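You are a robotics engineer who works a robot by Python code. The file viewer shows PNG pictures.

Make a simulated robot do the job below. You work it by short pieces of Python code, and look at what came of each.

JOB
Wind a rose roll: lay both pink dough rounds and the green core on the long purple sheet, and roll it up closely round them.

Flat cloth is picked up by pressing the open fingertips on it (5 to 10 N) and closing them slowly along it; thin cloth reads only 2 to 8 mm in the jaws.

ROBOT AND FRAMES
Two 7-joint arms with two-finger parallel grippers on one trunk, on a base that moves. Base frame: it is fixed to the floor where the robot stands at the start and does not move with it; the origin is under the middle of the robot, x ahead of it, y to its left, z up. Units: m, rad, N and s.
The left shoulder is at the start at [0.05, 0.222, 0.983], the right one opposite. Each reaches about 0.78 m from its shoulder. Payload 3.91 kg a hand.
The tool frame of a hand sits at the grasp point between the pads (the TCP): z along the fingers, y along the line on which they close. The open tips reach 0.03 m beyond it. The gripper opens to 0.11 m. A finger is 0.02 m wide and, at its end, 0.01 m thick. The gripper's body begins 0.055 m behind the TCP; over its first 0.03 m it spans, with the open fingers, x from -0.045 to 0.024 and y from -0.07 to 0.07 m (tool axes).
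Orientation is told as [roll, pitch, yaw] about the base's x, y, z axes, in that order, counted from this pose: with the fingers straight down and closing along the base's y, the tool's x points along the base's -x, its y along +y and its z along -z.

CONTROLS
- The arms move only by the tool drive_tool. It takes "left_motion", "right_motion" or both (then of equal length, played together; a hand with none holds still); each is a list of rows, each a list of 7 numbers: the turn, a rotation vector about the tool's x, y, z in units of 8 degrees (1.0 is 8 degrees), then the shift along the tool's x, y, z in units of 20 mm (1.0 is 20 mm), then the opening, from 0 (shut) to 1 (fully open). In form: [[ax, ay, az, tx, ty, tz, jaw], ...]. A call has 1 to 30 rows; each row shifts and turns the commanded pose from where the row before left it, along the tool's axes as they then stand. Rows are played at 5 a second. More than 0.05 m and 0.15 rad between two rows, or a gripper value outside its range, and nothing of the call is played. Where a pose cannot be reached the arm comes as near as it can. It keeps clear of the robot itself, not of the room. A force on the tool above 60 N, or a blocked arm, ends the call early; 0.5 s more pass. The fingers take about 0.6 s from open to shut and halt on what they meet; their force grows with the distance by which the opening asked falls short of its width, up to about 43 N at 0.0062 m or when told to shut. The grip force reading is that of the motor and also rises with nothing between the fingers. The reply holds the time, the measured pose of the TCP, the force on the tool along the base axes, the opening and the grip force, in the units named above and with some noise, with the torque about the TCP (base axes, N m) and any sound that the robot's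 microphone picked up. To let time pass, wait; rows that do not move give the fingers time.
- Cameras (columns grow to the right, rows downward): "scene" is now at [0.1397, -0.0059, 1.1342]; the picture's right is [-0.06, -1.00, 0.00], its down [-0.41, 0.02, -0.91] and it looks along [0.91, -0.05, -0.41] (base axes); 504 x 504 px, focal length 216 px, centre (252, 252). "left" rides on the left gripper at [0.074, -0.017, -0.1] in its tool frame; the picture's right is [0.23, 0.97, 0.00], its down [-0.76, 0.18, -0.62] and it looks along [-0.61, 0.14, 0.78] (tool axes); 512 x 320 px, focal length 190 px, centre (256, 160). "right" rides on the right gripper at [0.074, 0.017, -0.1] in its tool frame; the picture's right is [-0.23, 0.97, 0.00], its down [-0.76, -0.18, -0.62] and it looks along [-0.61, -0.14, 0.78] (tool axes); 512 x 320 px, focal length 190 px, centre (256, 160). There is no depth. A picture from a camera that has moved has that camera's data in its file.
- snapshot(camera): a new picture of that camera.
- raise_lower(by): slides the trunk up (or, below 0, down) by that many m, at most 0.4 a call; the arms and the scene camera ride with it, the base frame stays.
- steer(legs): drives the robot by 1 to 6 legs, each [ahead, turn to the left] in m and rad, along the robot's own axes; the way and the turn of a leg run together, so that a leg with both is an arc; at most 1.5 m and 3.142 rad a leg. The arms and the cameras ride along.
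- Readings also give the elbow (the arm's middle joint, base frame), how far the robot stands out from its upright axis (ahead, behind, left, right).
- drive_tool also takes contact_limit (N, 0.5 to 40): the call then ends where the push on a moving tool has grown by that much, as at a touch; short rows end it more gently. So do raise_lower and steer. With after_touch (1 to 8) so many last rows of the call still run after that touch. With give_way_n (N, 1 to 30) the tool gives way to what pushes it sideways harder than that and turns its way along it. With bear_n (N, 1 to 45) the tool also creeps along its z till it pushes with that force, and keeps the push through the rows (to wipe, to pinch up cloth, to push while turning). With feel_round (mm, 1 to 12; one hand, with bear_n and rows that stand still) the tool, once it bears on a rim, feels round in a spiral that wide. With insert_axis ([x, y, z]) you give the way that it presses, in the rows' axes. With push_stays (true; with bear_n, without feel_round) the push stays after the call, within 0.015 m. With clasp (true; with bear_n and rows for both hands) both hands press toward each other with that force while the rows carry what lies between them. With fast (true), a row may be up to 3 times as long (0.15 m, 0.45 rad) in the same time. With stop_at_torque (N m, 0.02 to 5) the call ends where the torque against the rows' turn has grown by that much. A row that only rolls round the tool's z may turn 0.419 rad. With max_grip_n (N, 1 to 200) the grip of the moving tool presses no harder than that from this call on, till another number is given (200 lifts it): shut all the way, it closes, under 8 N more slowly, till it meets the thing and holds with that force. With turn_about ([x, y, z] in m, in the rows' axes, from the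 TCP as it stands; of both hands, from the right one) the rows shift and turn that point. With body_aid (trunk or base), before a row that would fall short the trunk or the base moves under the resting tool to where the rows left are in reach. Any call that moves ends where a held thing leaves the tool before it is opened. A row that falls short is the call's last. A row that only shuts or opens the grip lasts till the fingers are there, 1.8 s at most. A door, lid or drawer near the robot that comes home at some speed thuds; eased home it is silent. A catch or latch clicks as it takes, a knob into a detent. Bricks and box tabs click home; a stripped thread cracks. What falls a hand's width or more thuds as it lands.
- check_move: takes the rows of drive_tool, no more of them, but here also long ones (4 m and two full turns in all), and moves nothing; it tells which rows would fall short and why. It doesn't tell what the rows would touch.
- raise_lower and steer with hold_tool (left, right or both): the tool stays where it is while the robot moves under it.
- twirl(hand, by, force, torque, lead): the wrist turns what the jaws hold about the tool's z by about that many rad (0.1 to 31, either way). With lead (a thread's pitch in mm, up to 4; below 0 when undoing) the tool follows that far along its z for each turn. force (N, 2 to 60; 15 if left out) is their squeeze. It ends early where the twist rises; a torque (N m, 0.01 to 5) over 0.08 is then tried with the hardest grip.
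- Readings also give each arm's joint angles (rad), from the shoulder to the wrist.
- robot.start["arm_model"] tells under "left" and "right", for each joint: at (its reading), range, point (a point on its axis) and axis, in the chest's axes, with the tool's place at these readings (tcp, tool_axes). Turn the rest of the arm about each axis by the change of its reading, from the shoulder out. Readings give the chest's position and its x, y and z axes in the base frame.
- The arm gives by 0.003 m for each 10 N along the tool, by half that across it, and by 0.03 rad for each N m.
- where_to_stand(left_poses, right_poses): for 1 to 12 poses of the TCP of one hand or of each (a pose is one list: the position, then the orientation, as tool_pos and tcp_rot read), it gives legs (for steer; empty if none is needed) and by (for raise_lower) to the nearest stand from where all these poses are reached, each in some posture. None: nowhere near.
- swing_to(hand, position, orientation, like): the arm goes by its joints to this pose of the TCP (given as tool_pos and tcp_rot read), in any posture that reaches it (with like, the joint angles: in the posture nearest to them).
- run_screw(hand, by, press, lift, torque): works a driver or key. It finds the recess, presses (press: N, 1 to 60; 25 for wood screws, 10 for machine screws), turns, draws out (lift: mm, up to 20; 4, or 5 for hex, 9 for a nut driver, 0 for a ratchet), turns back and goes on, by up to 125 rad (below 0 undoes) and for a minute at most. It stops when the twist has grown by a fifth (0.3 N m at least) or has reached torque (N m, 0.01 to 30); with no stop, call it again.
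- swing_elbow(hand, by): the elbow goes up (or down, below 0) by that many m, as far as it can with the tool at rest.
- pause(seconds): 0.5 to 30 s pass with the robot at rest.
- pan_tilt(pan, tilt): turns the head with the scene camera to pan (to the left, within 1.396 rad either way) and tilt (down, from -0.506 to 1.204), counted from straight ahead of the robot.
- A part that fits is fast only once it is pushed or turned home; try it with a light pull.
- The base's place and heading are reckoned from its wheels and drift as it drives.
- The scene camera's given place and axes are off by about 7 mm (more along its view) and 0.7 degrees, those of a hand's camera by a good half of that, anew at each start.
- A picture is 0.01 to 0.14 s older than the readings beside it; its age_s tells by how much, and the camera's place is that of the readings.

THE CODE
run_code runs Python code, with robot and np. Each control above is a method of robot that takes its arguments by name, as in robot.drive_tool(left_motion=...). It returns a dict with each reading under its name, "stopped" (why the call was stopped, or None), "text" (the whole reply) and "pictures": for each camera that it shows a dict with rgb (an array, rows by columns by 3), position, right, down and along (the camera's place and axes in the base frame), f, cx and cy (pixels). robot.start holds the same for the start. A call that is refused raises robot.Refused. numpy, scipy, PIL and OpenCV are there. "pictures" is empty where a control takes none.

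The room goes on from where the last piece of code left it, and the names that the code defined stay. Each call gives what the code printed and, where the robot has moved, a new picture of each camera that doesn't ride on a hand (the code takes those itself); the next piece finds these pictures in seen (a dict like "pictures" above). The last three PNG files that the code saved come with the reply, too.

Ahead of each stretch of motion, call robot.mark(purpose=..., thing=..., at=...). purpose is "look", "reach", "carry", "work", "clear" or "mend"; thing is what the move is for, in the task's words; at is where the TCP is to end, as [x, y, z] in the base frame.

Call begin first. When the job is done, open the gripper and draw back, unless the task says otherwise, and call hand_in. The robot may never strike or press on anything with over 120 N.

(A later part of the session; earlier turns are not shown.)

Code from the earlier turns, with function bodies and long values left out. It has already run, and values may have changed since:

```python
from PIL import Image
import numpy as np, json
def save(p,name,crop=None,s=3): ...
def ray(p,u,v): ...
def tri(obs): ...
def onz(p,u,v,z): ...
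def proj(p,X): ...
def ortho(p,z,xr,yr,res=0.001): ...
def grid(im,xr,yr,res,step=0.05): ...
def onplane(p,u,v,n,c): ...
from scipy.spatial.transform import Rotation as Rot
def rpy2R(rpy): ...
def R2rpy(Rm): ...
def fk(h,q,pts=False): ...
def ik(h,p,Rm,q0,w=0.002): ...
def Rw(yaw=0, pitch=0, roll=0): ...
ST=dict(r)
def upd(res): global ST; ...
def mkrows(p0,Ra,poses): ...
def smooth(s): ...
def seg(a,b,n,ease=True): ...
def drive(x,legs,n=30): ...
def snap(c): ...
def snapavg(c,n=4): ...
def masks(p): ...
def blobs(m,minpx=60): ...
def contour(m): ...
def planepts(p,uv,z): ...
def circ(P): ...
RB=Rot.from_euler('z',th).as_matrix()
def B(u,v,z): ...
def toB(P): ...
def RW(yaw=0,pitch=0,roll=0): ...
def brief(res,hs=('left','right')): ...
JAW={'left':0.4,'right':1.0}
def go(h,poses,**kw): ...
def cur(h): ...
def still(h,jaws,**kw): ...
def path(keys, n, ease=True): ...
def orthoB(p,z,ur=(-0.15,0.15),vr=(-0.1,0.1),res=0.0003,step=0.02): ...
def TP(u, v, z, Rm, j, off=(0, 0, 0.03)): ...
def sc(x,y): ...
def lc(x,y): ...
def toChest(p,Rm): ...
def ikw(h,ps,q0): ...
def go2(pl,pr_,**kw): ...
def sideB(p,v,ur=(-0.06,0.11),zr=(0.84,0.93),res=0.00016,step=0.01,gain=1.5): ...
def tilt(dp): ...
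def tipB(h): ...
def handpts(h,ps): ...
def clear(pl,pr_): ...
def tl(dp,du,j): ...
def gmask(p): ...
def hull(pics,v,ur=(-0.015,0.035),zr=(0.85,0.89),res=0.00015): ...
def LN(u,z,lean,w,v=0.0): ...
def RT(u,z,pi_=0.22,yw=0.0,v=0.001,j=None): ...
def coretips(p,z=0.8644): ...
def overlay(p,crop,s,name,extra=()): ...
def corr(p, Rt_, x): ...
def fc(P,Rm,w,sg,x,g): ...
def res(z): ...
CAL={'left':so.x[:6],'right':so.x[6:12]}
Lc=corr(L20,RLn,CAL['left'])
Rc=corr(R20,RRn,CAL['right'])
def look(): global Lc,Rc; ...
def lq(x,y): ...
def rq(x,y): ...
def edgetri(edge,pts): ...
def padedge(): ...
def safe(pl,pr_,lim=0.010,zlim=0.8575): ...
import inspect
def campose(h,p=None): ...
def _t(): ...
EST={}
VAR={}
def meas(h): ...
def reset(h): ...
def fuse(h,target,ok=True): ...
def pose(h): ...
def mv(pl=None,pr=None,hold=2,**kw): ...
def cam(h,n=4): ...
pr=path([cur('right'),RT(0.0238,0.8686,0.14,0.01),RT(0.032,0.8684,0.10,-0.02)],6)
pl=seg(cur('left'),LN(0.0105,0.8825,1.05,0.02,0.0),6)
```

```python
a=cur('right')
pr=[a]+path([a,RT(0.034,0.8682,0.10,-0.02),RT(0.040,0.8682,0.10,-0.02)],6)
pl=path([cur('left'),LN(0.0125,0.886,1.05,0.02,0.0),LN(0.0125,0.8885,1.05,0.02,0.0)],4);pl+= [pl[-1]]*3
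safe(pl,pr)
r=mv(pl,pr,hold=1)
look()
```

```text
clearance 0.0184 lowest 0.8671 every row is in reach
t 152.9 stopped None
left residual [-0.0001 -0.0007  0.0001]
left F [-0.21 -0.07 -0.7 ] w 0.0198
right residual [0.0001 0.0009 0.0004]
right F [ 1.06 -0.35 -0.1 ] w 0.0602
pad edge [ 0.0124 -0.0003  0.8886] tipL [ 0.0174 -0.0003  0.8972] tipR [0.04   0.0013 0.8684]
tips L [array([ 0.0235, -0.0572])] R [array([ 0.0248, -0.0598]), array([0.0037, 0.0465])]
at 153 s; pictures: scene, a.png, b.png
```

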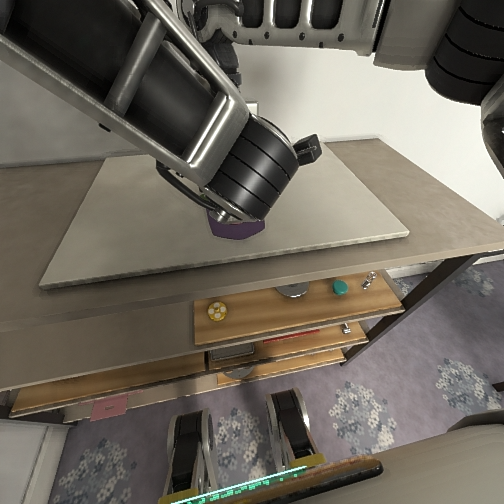

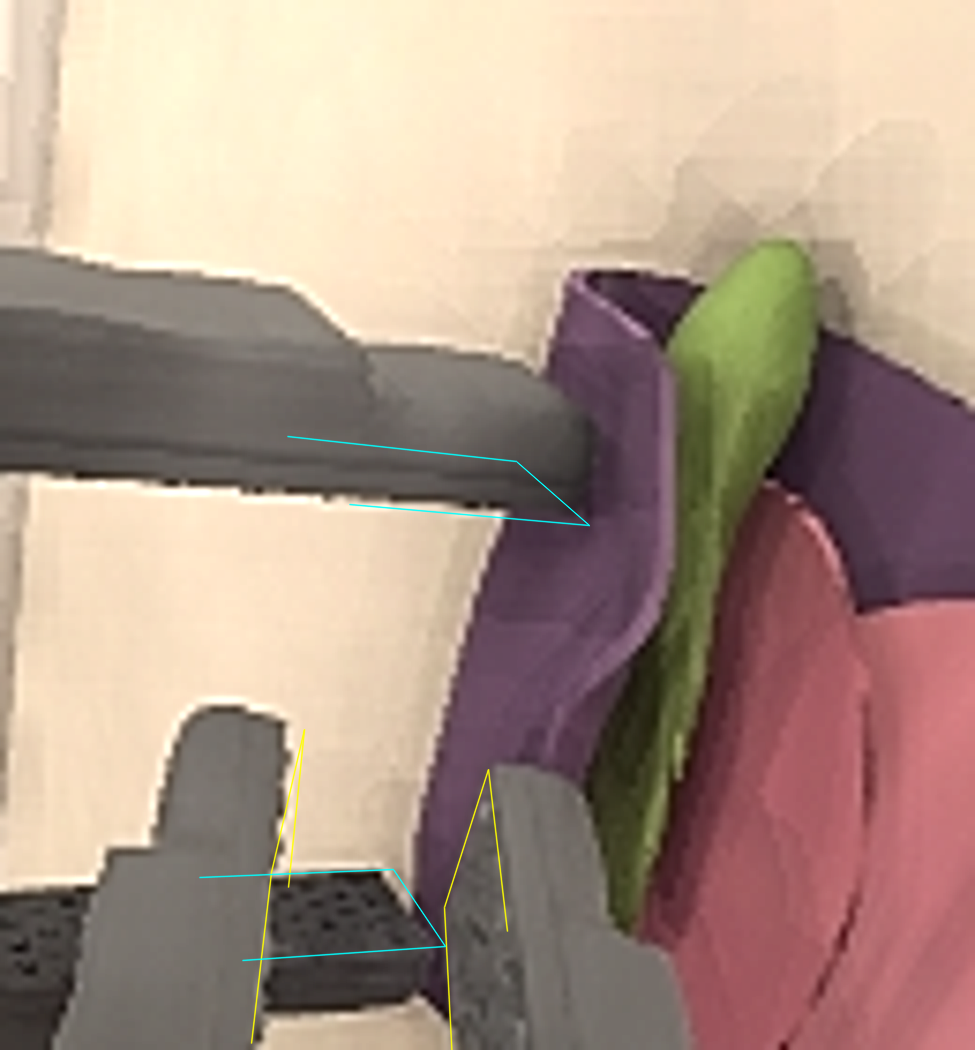

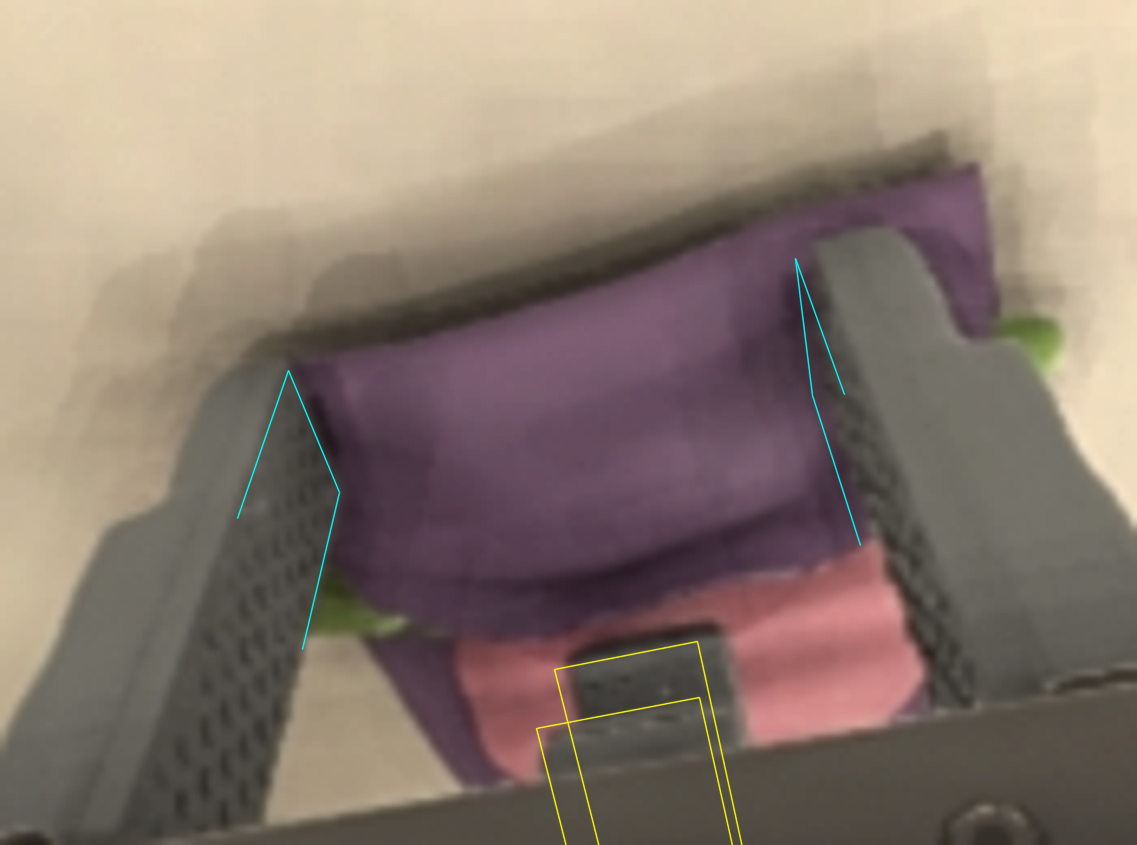

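```python
edge=[(660,350),(672,390),(668,480),(668,570),(650,630),(605,675),(565,715),(548,760),(535,830),(520,900)]
edgetri(edge,[(600,625),(640,607),(680,590),(720,578),(760,573),(800,568),(835,558),(870,540)])
print(toB(tri([lq(780,240),rq(1062,338)])[0]))
for x,y in [(350,595),(400,615),(450,632),(500,638),(560,634)]:
    print(toB(onz(*rq(x,y),0.879)))
for x,y in [(290,358),(600,285),(978,163)]:
    print('back',toB(onz(*rq(x,y),0.864)))
for x,y in [(812,300),(795,420),(740,510),(715,600),(697,720),(668,830),(640,920)]:
    print((x,y),toB(onz(*lq(x,y),0.860)),toB(onz(*lq(x,y),0.864)),toB(onz(*lq(x,y),0.868)))
save(Lc,'l.png',crop=(240,50,340,170),s=9)
Image.fromarray(np.clip(np.array(Image.open('l.png'))*1.6,0,255).astype(np.uint8)).save('l.png')
```

```text
(600, 625) [0.0101 0.003  0.8805] [0.0, 0.0]
(640, 607) [ 0.0116 -0.0026  0.8801] [0.0, 0.0]
(680, 590) [ 0.013  -0.0081  0.88  ] [0.0, 0.0]
(720, 578) [ 0.0134 -0.0133  0.8797] [0.0, 0.0]
(760, 573) [ 0.012  -0.0183  0.8788] [0.0, 0.0]
(800, 568) [ 0.0102 -0.0234  0.8775] [0.0, 0.0]
(835, 558) [ 0.0095 -0.028   0.8763] [0.0, 0.0]
(870, 540) [ 0.0107 -0.0327  0.8756] [0.0, 0.0]
[ 0.0251 -0.0602  0.862 ]
[0.0228 0.0326 0.879 ]
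[0.0176 0.0277 0.879 ]
[0.0128 0.0225 0.879 ]
[0.0099 0.0166 0.879 ]
[0.0084 0.0088 0.879 ]
back [0.0491 0.0316 0.864 ]
back [ 0.0488 -0.0069  0.864 ]
back [ 0.0525 -0.05    0.864 ]
(812, 300) [ 0.02   -0.0563  0.86  ] [ 0.0164 -0.057   0.864 ] [ 0.0127 -0.0577  0.868 ]
(795, 420) [ 0.0162 -0.046   0.86  ] [ 0.0127 -0.047   0.864 ] [ 0.0091 -0.0481  0.868 ]
(740, 510) [ 0.0187 -0.0356  0.86  ] [ 0.0151 -0.037   0.864 ] [ 0.0114 -0.0383  0.868 ]
(715, 600) [ 0.0172 -0.026   0.86  ] [ 0.0137 -0.0277  0.864 ] [ 0.0101 -0.0294  0.868 ]
(697, 720) [ 0.013  -0.0134  0.86  ] [ 0.0096 -0.0155  0.864 ] [ 0.0061 -0.0177  0.868 ]
(668, 830) [ 0.0107 -0.0001  0.86  ] [ 0.0073 -0.0026  0.864 ] [ 0.0039 -0.0052  0.868 ]
(640, 920) [0.0092 0.0122 0.86  ] [0.0059 0.0092 0.864 ] [0.0026 0.0062 0.868 ]
at 153 s; pictures: l.png
```

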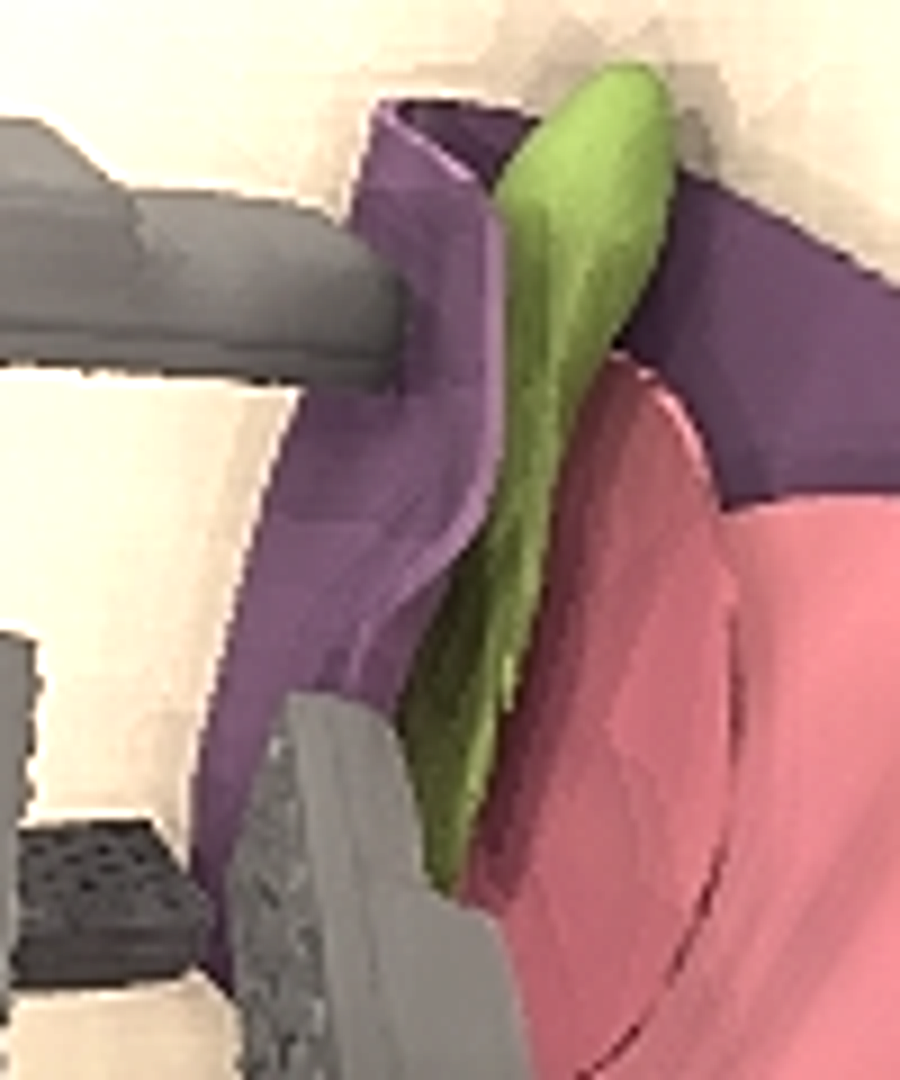

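```python
robot.mark(purpose='work',thing='green core: push it snug into the fold',at=[float(x) for x in LN(0.024,0.8685,1.0,0.03)[0]])
pl=path([cur('left'),LN(0.005,0.881,1.03,0.024),LN(0.003,0.872,1.0,0.03),LN(0.007,0.8692,1.0,0.03),LN(0.023,0.8685,1.0,0.03)],12)
pr=seg(cur('right'),RT(0.039,0.8728,0.14,-0.02),8);pr+=[pr[-1]]*4
safe(pl,pr)
r=mv(pl,pr,hold=2)
look()
```

```text
clearance 0.0116 lowest 0.8601 every row is in reach
t 155.8 stopped None
left residual [ 0.0024  0.0003 -0.0005]
left F [0.05 0.06 0.35] w 0.0297
right residual [ 0.0005  0.     -0.0003]
right F [ 0.12 -0.05 -0.28] w 0.0602
pad edge [0.024  0.0001 0.8685] tipL [0.032  0.0001 0.881 ] tipR [0.0392 0.001  0.8727]
tips L [array([ 0.0322, -0.0589]), array([0.0329, 0.0622])] R [array([ 0.0313, -0.0611])]
at 156 s; pictures: scene, a.png, b.png
```

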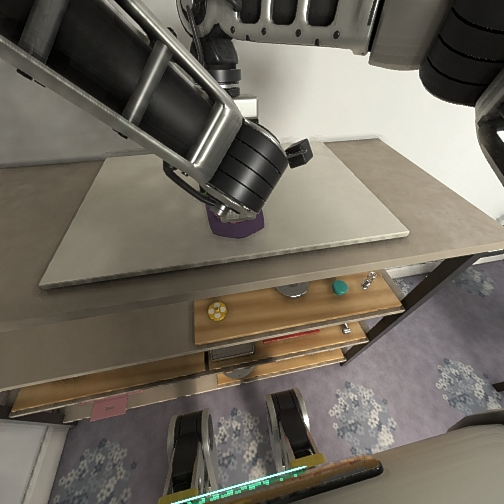

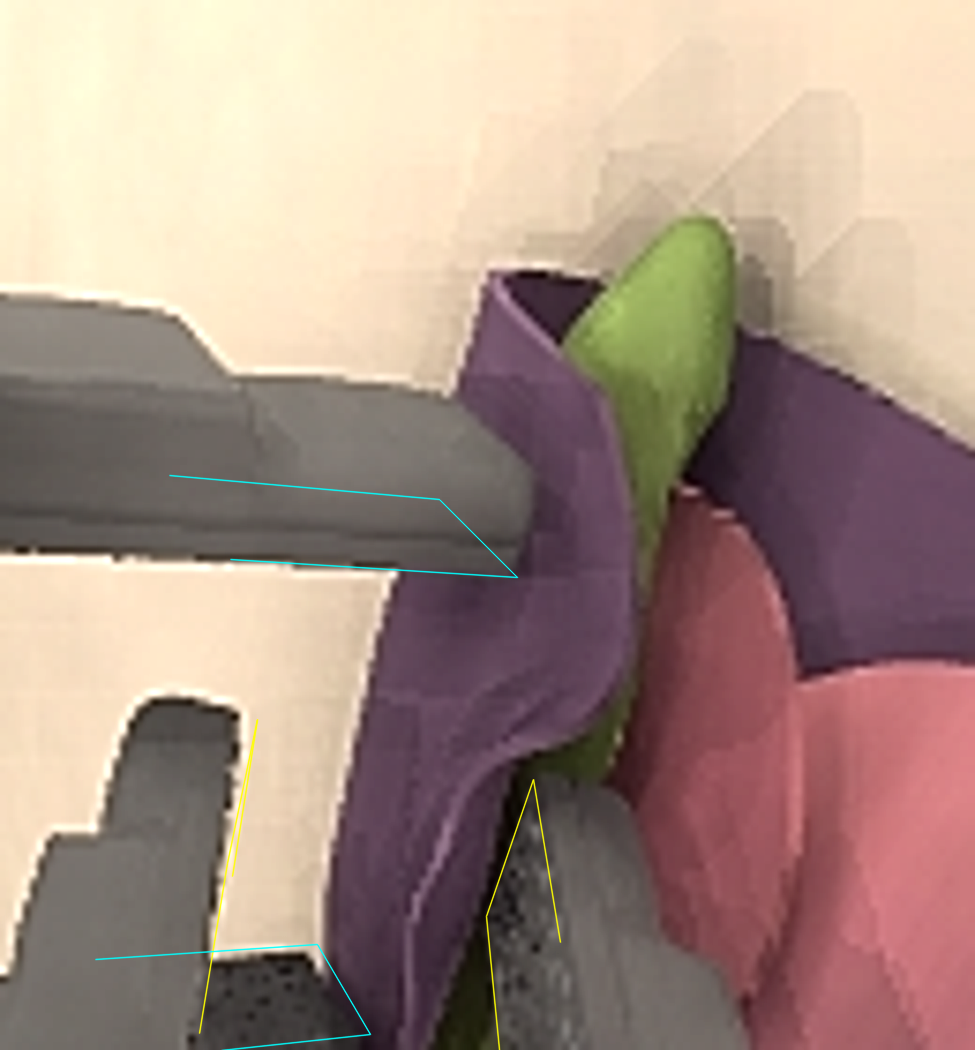

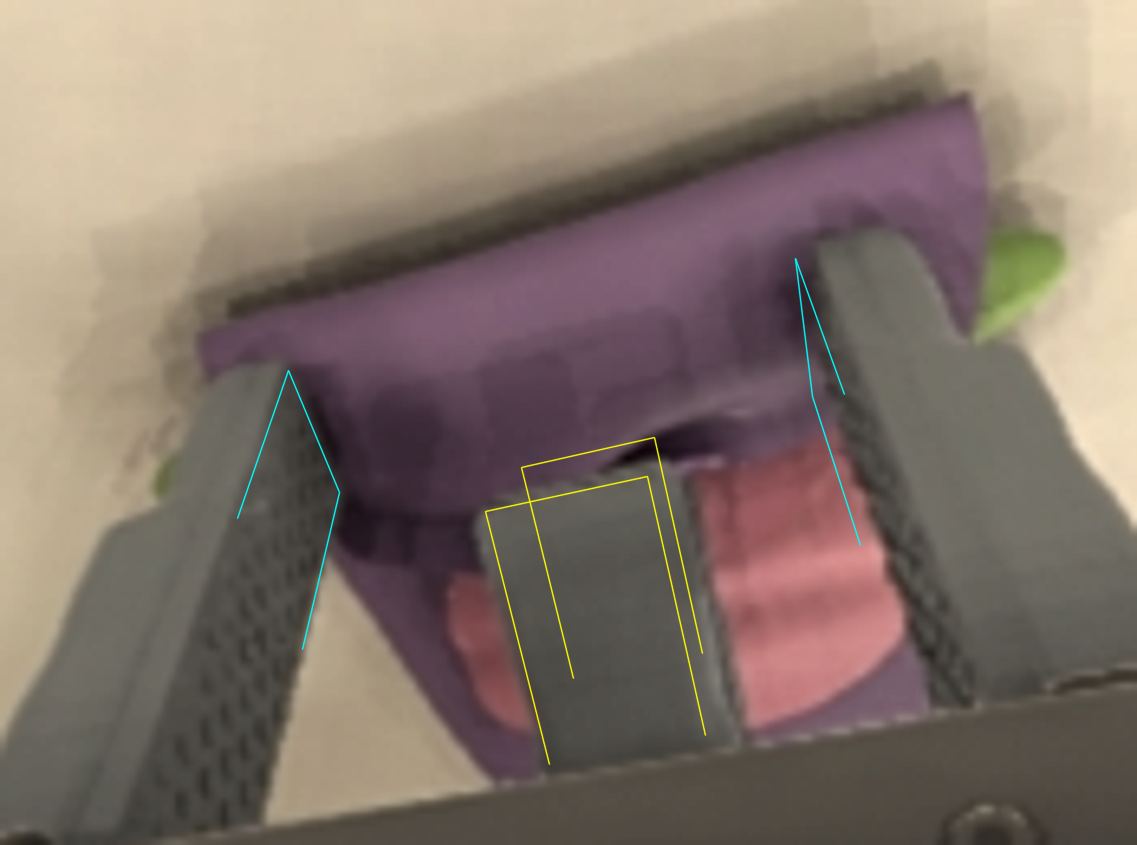

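```python
edge=[(600,390),(620,450),(632,540),(630,650),(595,720),(520,752),(470,790),(440,860),(412,920),(408,1040)]
edgetri(edge,[(700,464),(725,460),(760,457),(800,447),(828,432)])
for x,y in [(345,553),(400,562),(450,570),(480,568)]:
    print(toB(onz(*rq(x,y),0.884)))
for x,y in [(200,335),(600,215),(970,95)]:
    print('back',toB(onz(*rq(x,y),0.865)))
for x,y in [(735,300),(722,410),(675,490),(655,580),(635,700),(612,770)]:
    print((x,y),toB(onz(*lq(x,y),0.860)),toB(onz(*lq(x,y),0.864)))
for x,y in [(470,790),(440,860),(412,920),(408,1040)]:
    print((x,y),toB(onz(*lq(x,y),0.882)),toB(onz(*lq(x,y),0.886)))
def bright(p,name,crop,s,g=1.6):
    save(p,name,crop=crop,s=s);Image.fromarray(np.clip(np.array(Image.open(name))*g,0,255).astype(np.uint8)).save(name)
bright(Lc,'l.png',(220,40,360,210),6)
```

```text
(700, 464) [ 0.0219 -0.014   0.8732] [0.0, 0.0]
(725, 460) [ 0.0196 -0.0171  0.8708] [0.0, 0.0]
(760, 457) [ 0.0175 -0.0217  0.8694] [0.0, 0.0]
(800, 447) [ 0.0172 -0.027   0.8688] [0.0, 0.0]
(828, 432) [ 0.0188 -0.0308  0.8689] [0.0, 0.0]
[0.0298 0.0301 0.884 ]
[0.0264 0.0242 0.884 ]
[0.0232 0.0188 0.884 ]
[0.0225 0.0151 0.884 ]
back [0.0524 0.0414 0.865 ]
back [ 0.0548 -0.0091  0.865 ]
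back [ 0.0578 -0.0504  0.865 ]
(735, 300) [ 0.0278 -0.0561  0.86  ] [ 0.0241 -0.0568  0.864 ]
(722, 410) [ 0.0246 -0.0474  0.86  ] [ 0.0211 -0.0485  0.864 ]
(675, 490) [ 0.0267 -0.039   0.86  ] [ 0.0231 -0.0404  0.864 ]
(655, 580) [ 0.0251 -0.0305  0.86  ] [ 0.0216 -0.0322  0.864 ]
(635, 700) [ 0.022  -0.0188  0.86  ] [ 0.0185 -0.0209  0.864 ]
(612, 770) [ 0.0215 -0.0107  0.86  ] [ 0.018  -0.0131  0.864 ]
(470, 790) [ 0.0185 -0.0123  0.882 ] [ 0.0144 -0.0153  0.886 ]
(440, 860) [ 0.0196 -0.0034  0.882 ] [ 0.0154 -0.0068  0.886 ]
(412, 920) [0.021  0.0052 0.882 ] [0.0167 0.0014 0.886 ]
(408, 1040) [0.016  0.0177 0.882 ] [0.0119 0.0134 0.886 ]
at 156 s; pictures: l.png
```

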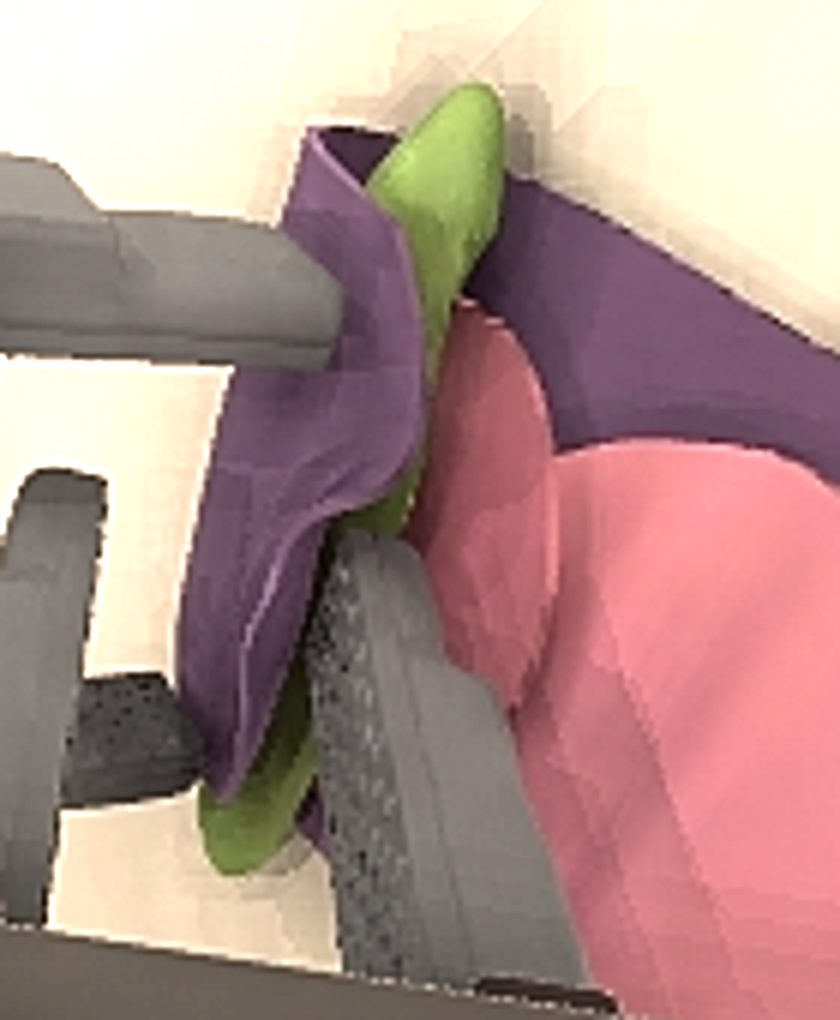

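```python
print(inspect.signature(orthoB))
im=orthoB(Lc,0.857,ur=(-0.13,0.08),vr=(-0.08,0.08),res=0.0002,step=0.01)
(Image.fromarray(im) if isinstance(im,np.ndarray) else im).save('c.png')
save(Lc,'l.png',s=2.5)
```

```text
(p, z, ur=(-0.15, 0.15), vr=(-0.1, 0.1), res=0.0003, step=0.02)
at 156 s; pictures: c.png, l.png
```

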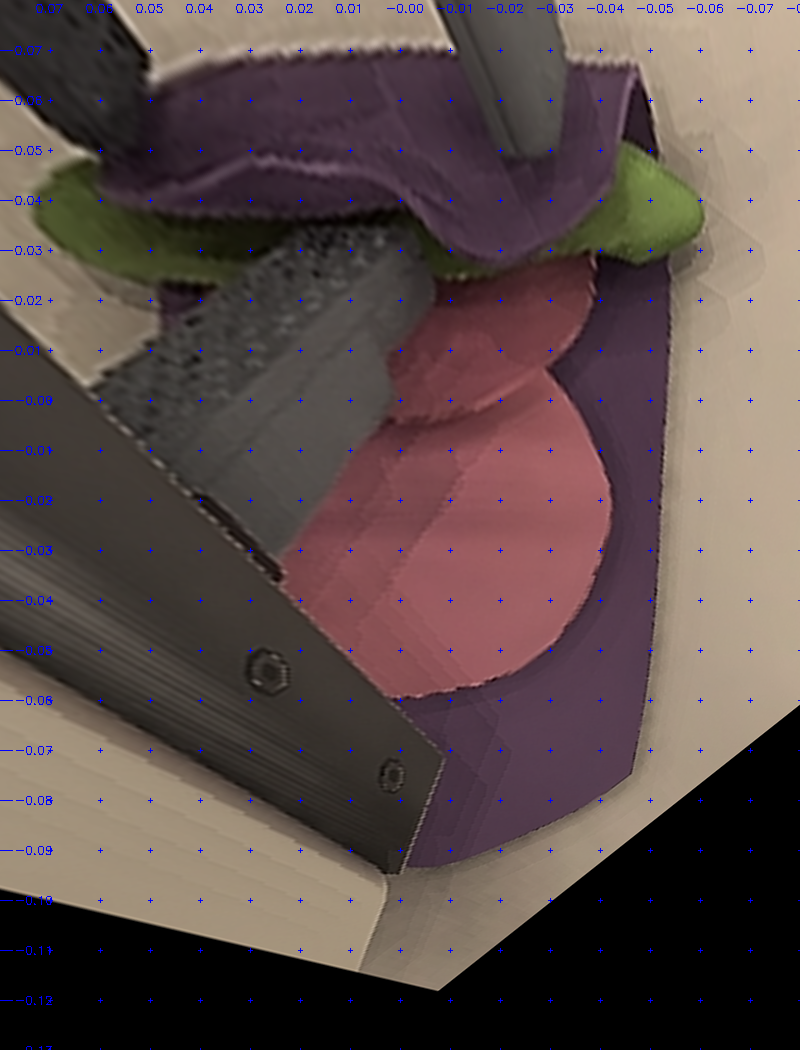

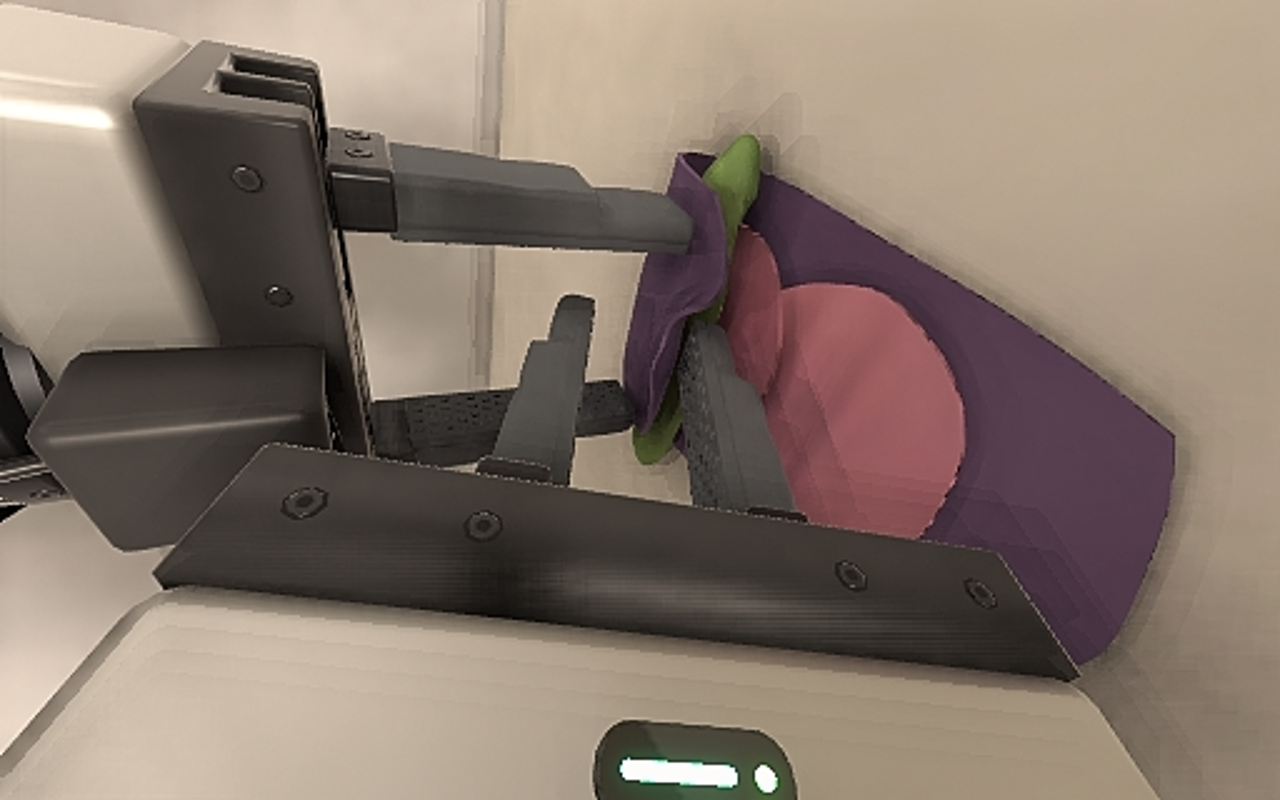

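```python
robot.mark(purpose='work',thing='purple sheet: tuck its end down in front of the core',at=[float(x) for x in LN(0.019,0.8685,1.0,0.03)[0]])
pl=path([cur('left'),LN(0.008,0.8705,1.0,0.03),LN(0.000,0.878,1.02,0.027),LN(0.001,0.887,1.05,0.024),LN(0.008,0.890,1.05,0.024)],10)
a=cur('right')
pr=[a,a]+path([a,RT(0.037,0.872,0.16,-0.02),RT(0.026,0.8725,0.22,-0.03)],8)
safe(pl,pr)
r=mv(pl,pr,hold=1)
look()
```

```text
clearance 0.0138 lowest 0.86 every row is in reach
t 158.1 stopped None
left residual [ 0.0001  0.0011 -0.0001]
left F [-0.28 -1.27 -0.5 ] w 0.0239
right residual [-0.0001  0.0007 -0.0001]
right F [ 1.07 -0.96  0.5 ] w 0.0602
pad edge [0.0081 0.0003 0.89  ] tipL [0.014  0.0004 0.9004] tipR [0.026  0.0012 0.8725]
tips L [array([ 0.0254, -0.0599]), array([0.027 , 0.0607])] R [array([ 0.0221, -0.0614]), array([0.0204, 0.0585])]
at 158 s; pictures: scene, a.png, b.png
```

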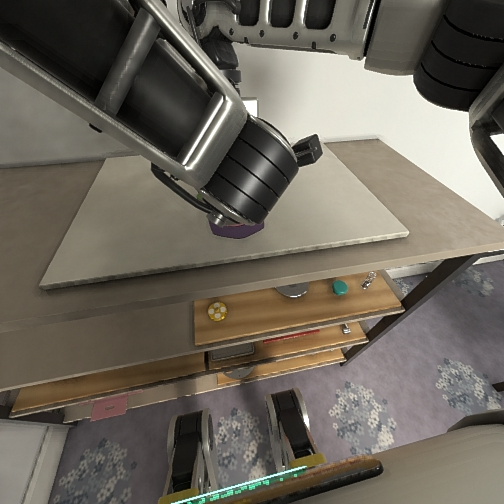

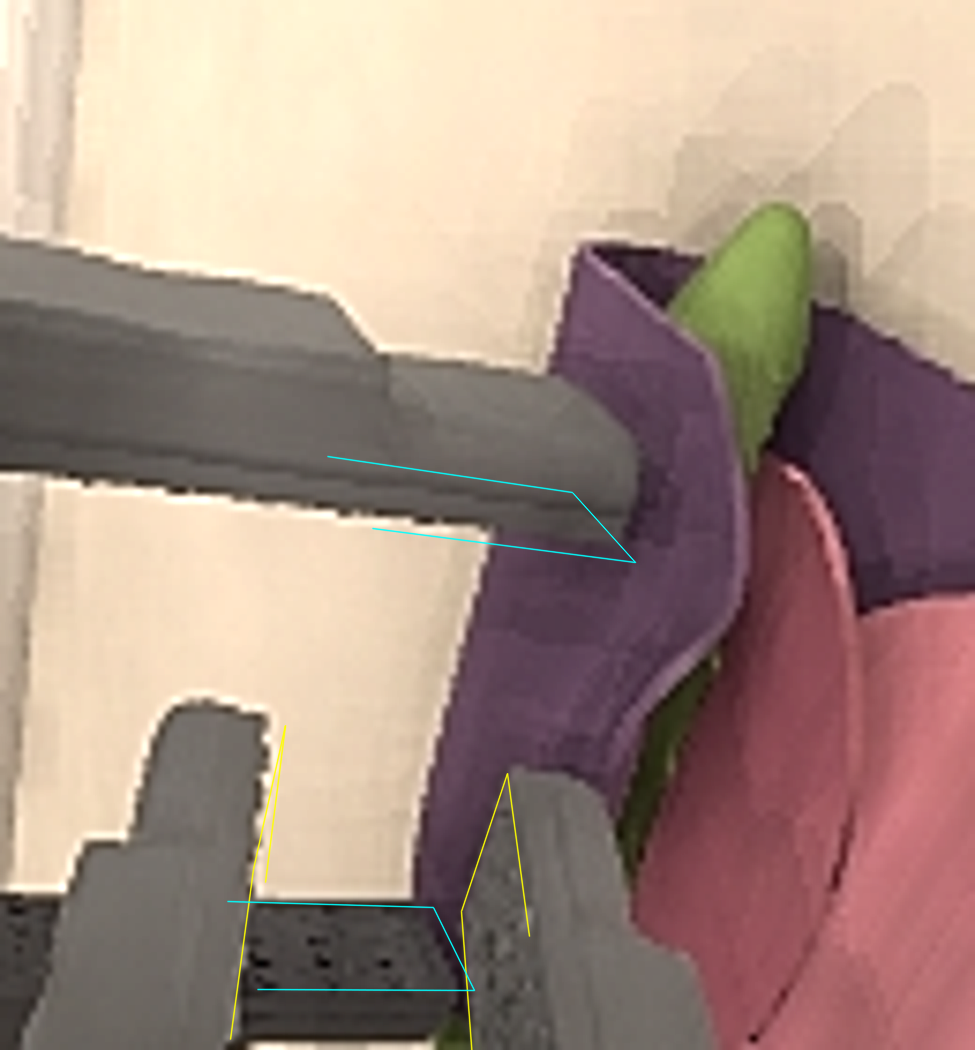

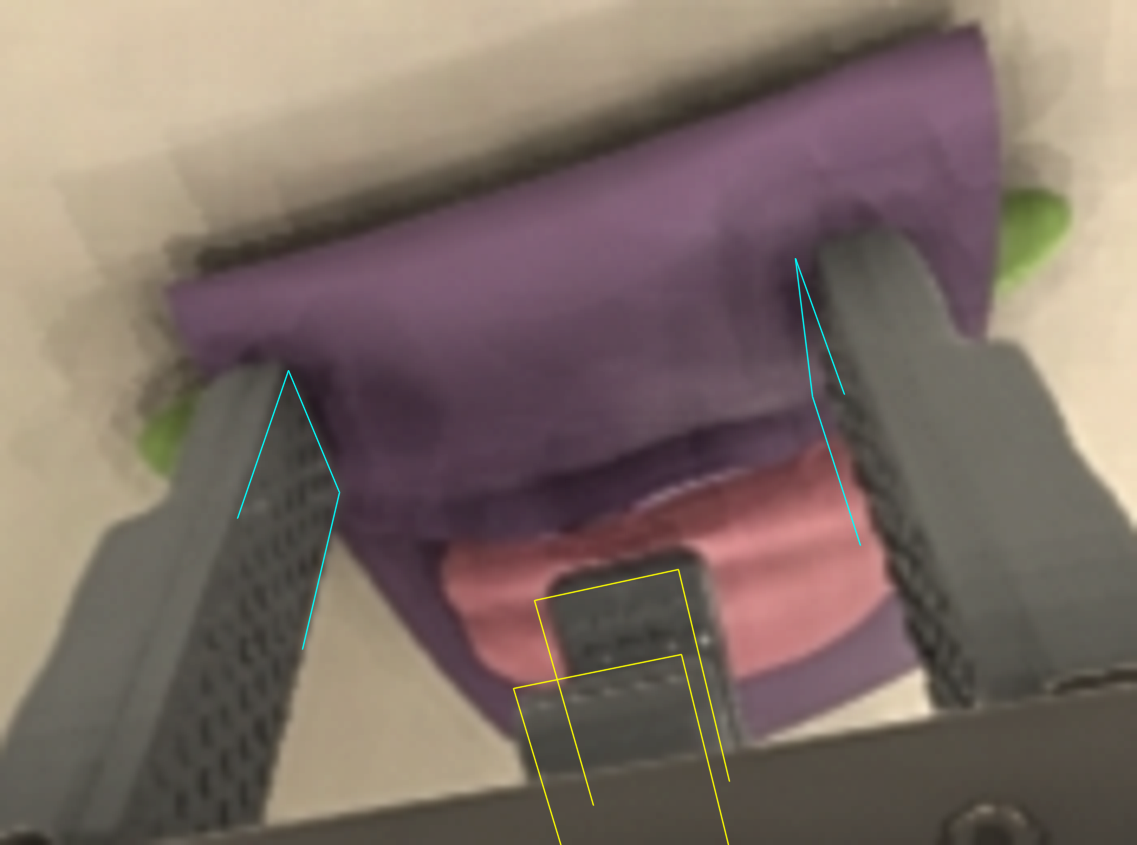

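```python
edge=[(712,360),(730,430),(742,520),(740,590),(715,640),(665,685),(630,725),(612,770),(600,830),(590,900)]
edgetri(edge,[(600,522),(640,505),(680,487),(720,476),(760,466),(800,450),(830,437)])
for x,y in [(360,545),(420,543),(470,543),(530,538),(570,533)]:
    print(toB(onz(*rq(x,y),0.874)))
for x,y in [(168,290),(600,157),(980,25)]:
    print('back',toB(onz(*rq(x,y),0.865)))
for x,y in [(810,280),(790,390),(755,470),(718,660),(680,760),(640,865)]:
    print((x,y),toB(onz(*lq(x,y),0.860)),toB(onz(*lq(x,y),0.864)))
print(toB(tri([lq(778,203),rq(1072,212)])[0]))
bright(Lc,'l.png',(240,40,360,190),7)
im=orthoB(Lc,0.859,ur=(-0.08,0.08),vr=(-0.08,0.08),res=0.0002,step=0.01)
(Image.fromarray(im) if isinstance(im,np.ndarray) else im).save('c.png')
```

```text
(600, 522) [0.0044 0.0008 0.8765] [0.0, 0.0]
(640, 505) [ 0.0059 -0.0049  0.8765] [0.0, 0.0]
(680, 487) [ 0.0072 -0.0105  0.8761] [0.0, 0.0]
(720, 476) [ 0.0069 -0.0157  0.8755] [0.0, 0.0]
(760, 466) [ 0.0055 -0.021   0.874 ] [0.0, 0.0]
(800, 450) [ 0.0043 -0.0264  0.8716] [0.0, 0.0]
(830, 437) [ 0.0046 -0.0305  0.8708] [0.0, 0.0]
[0.0076 0.033  0.874 ]
[0.0054 0.0253 0.874 ]
[0.0032 0.0189 0.874 ]
[0.0016 0.011  0.874 ]
[0.0008 0.0056 0.874 ]
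back [0.0469 0.0413 0.865 ]
back [ 0.0489 -0.0108  0.865 ]
back [ 0.0521 -0.0509  0.865 ]
(810, 280) [ 0.0211 -0.0567  0.86  ] [ 0.0173 -0.0573  0.864 ]
(790, 390) [ 0.0181 -0.0469  0.86  ] [ 0.0144 -0.0478  0.864 ]
(755, 470) [ 0.0186 -0.0383  0.86  ] [ 0.0149 -0.0395  0.864 ]
(718, 660) [ 0.0131 -0.0186  0.86  ] [ 0.0096 -0.0204  0.864 ]
(680, 760) [ 0.0127 -0.0057  0.86  ] [ 0.0092 -0.008   0.864 ]
(640, 865) [0.0121 0.0091 0.86  ] [0.0087 0.0063 0.864 ]
[ 0.0253 -0.062   0.8639]
at 158 s; pictures: l.png, c.png
```

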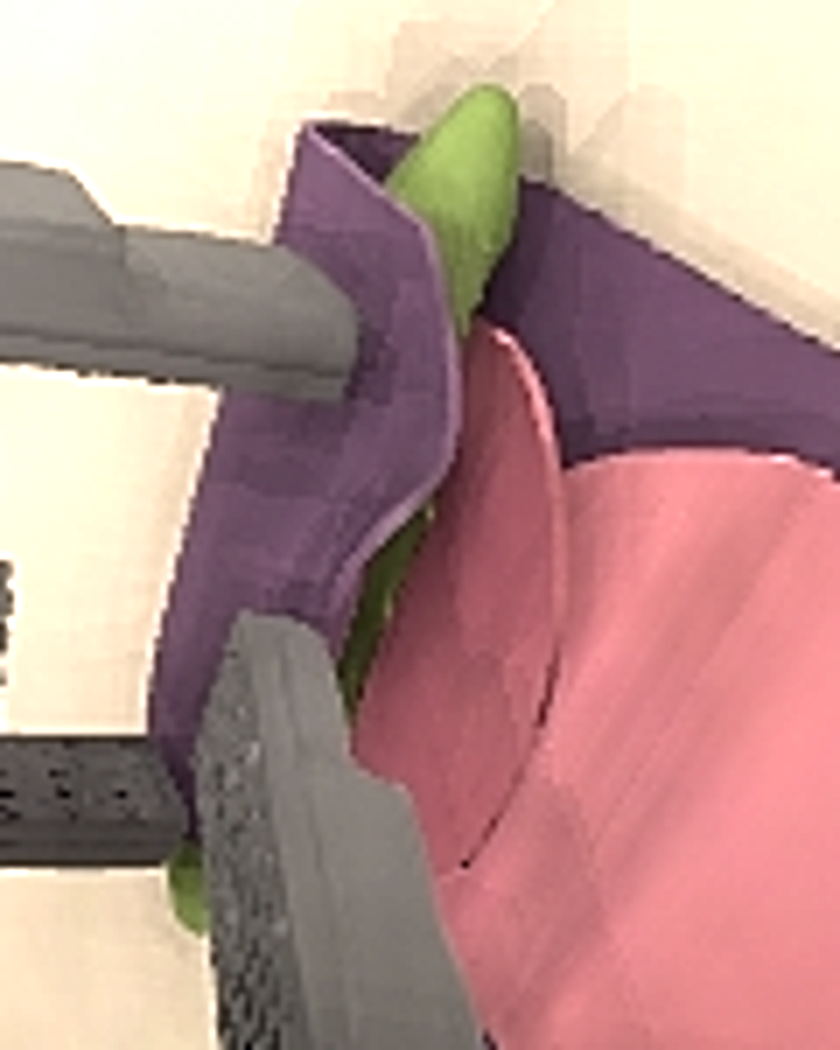

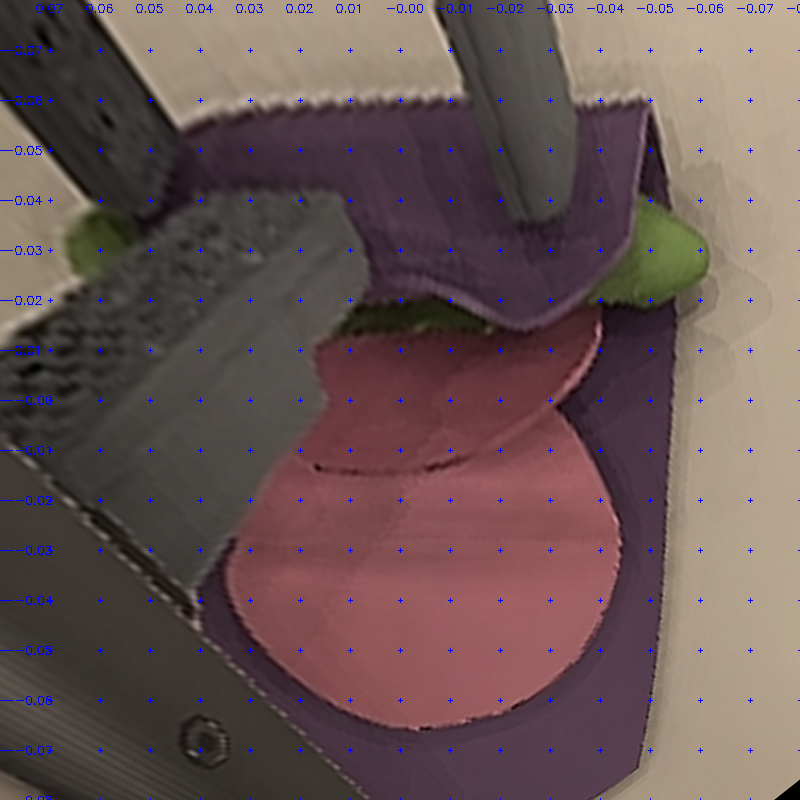

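```python
pl=path([cur('left'),LN(0.0125,0.887,1.05,0.025),LN(0.0132,0.880,1.03,0.027),LN(0.012,0.8745,1.0,0.03),LN(0.0115,0.8715,1.0,0.03)],9)
pr=seg(cur('right'),RT(0.027,0.8725,0.24,-0.03),9)
safe(pl,pr)
r=mv(pl,pr,hold=2)
look()
```

```text
clearance 0.0185 lowest 0.8631 every row is in reach
t 160.4 stopped None
left residual [-0.0013 -0.0012 -0.0004]
left F [-0.28 -0.45  0.32] w 0.0293
right residual [ 0.0001  0.0005 -0.0009]
right F [-0.05 -0.09  0.77] w 0.0602
pad edge [ 0.0112 -0.0004  0.8717] tipL [ 0.0192 -0.0004  0.884 ] tipR [0.0271 0.0012 0.8722]
tips L [array([ 0.0242, -0.0597]), array([0.0259, 0.0611])] R [array([ 0.0219, -0.0616]), array([0.0204, 0.0586])]
at 160 s; pictures: scene, a.png, b.png
```

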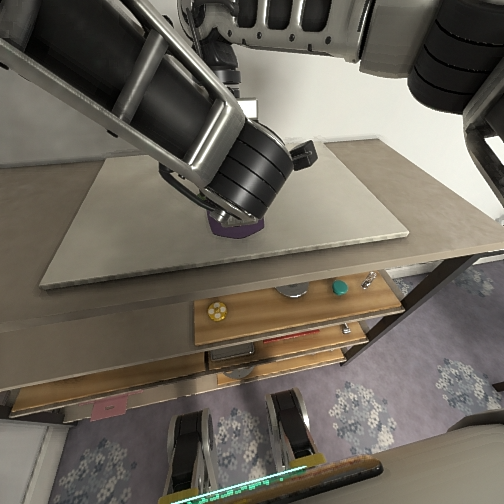

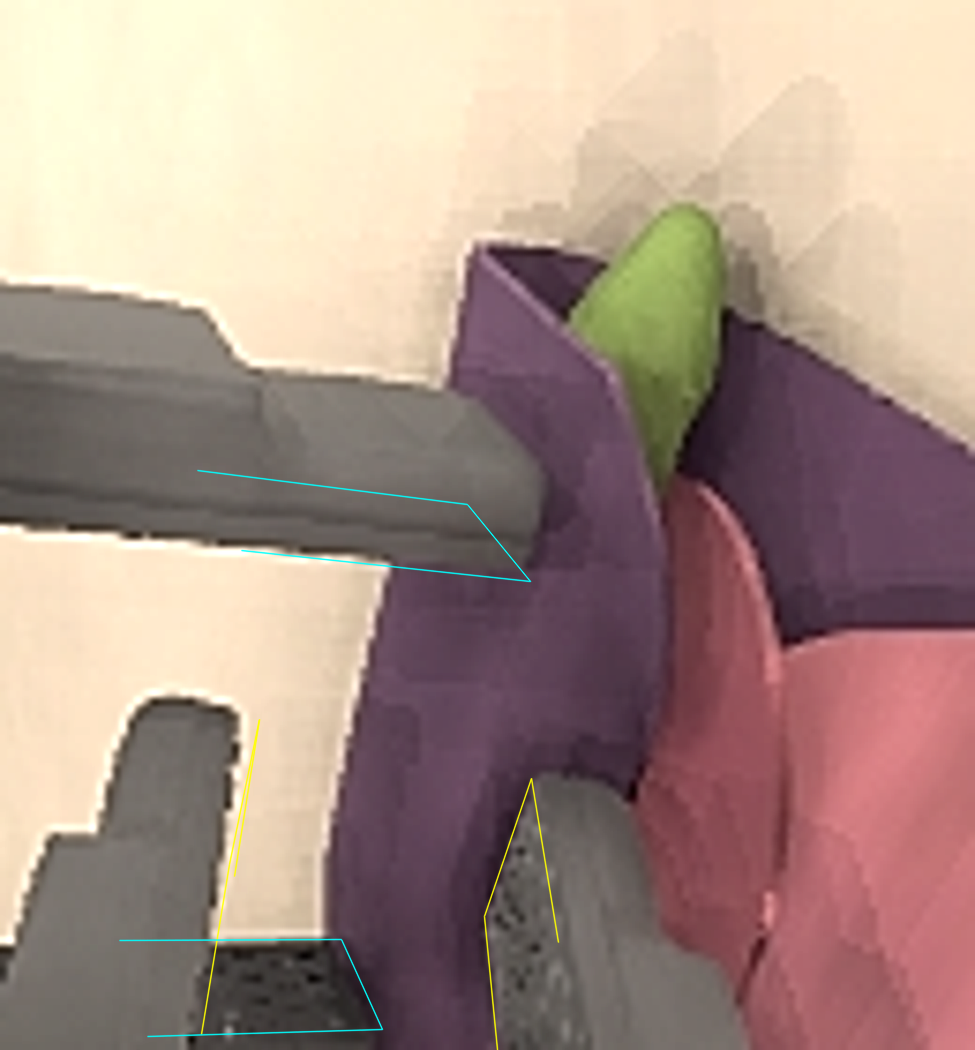

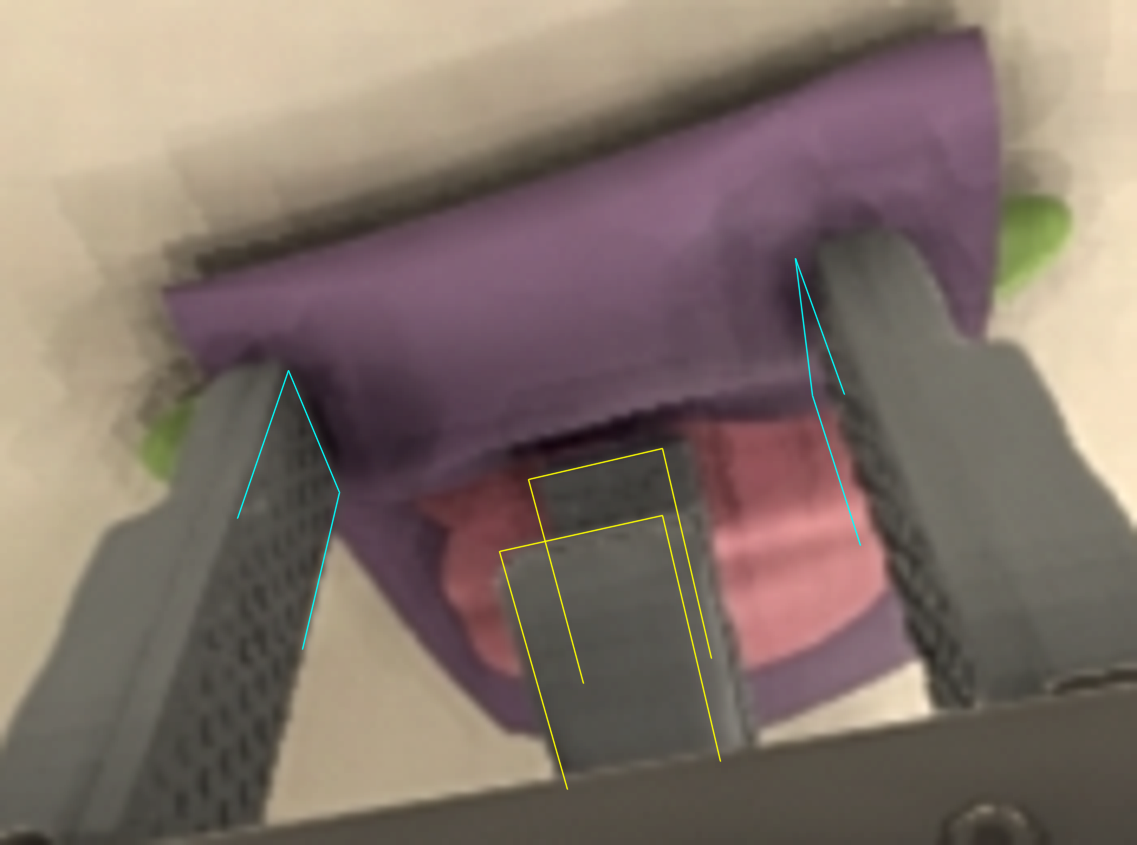

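```python
edge=[(615,375),(640,450),(662,520),(670,590),(668,670),(655,745),(637,800)]
edgetri(edge,[(700,420),(740,420),(780,419),(820,412)])
for x,y in [(370,500),(420,494),(470,483),(510,463)]:
    print(toB(onz(*rq(x,y),0.864)))
for x,y in [(165,290),(600,160),(980,28)]:
    print('back',toB(onz(*rq(x,y),0.865)))
bright(Lc,'l.png',(230,40,350,200),7,1.9)
bright(Rc,'r.png',(200,90,320,170),9,1.9)
```

```text
(700, 420) [ 0.005  -0.0146  0.8621] [0.0, 0.0]
(740, 420) [ 0.0047 -0.0198  0.8635] [0.0, 0.0]
(780, 419) [ 0.0047 -0.025   0.865 ] [0.0, 0.0]
(820, 412) [ 0.0058 -0.0302  0.8664] [0.0, 0.0]
[0.0063 0.0328 0.864 ]
[0.0052 0.0257 0.864 ]
[0.0051 0.0184 0.864 ]
[0.0071 0.0119 0.864 ]
back [0.0484 0.0412 0.865 ]
back [ 0.05   -0.0108  0.865 ]
back [ 0.0532 -0.0508  0.865 ]
at 160 s; pictures: l.png, r.png
```

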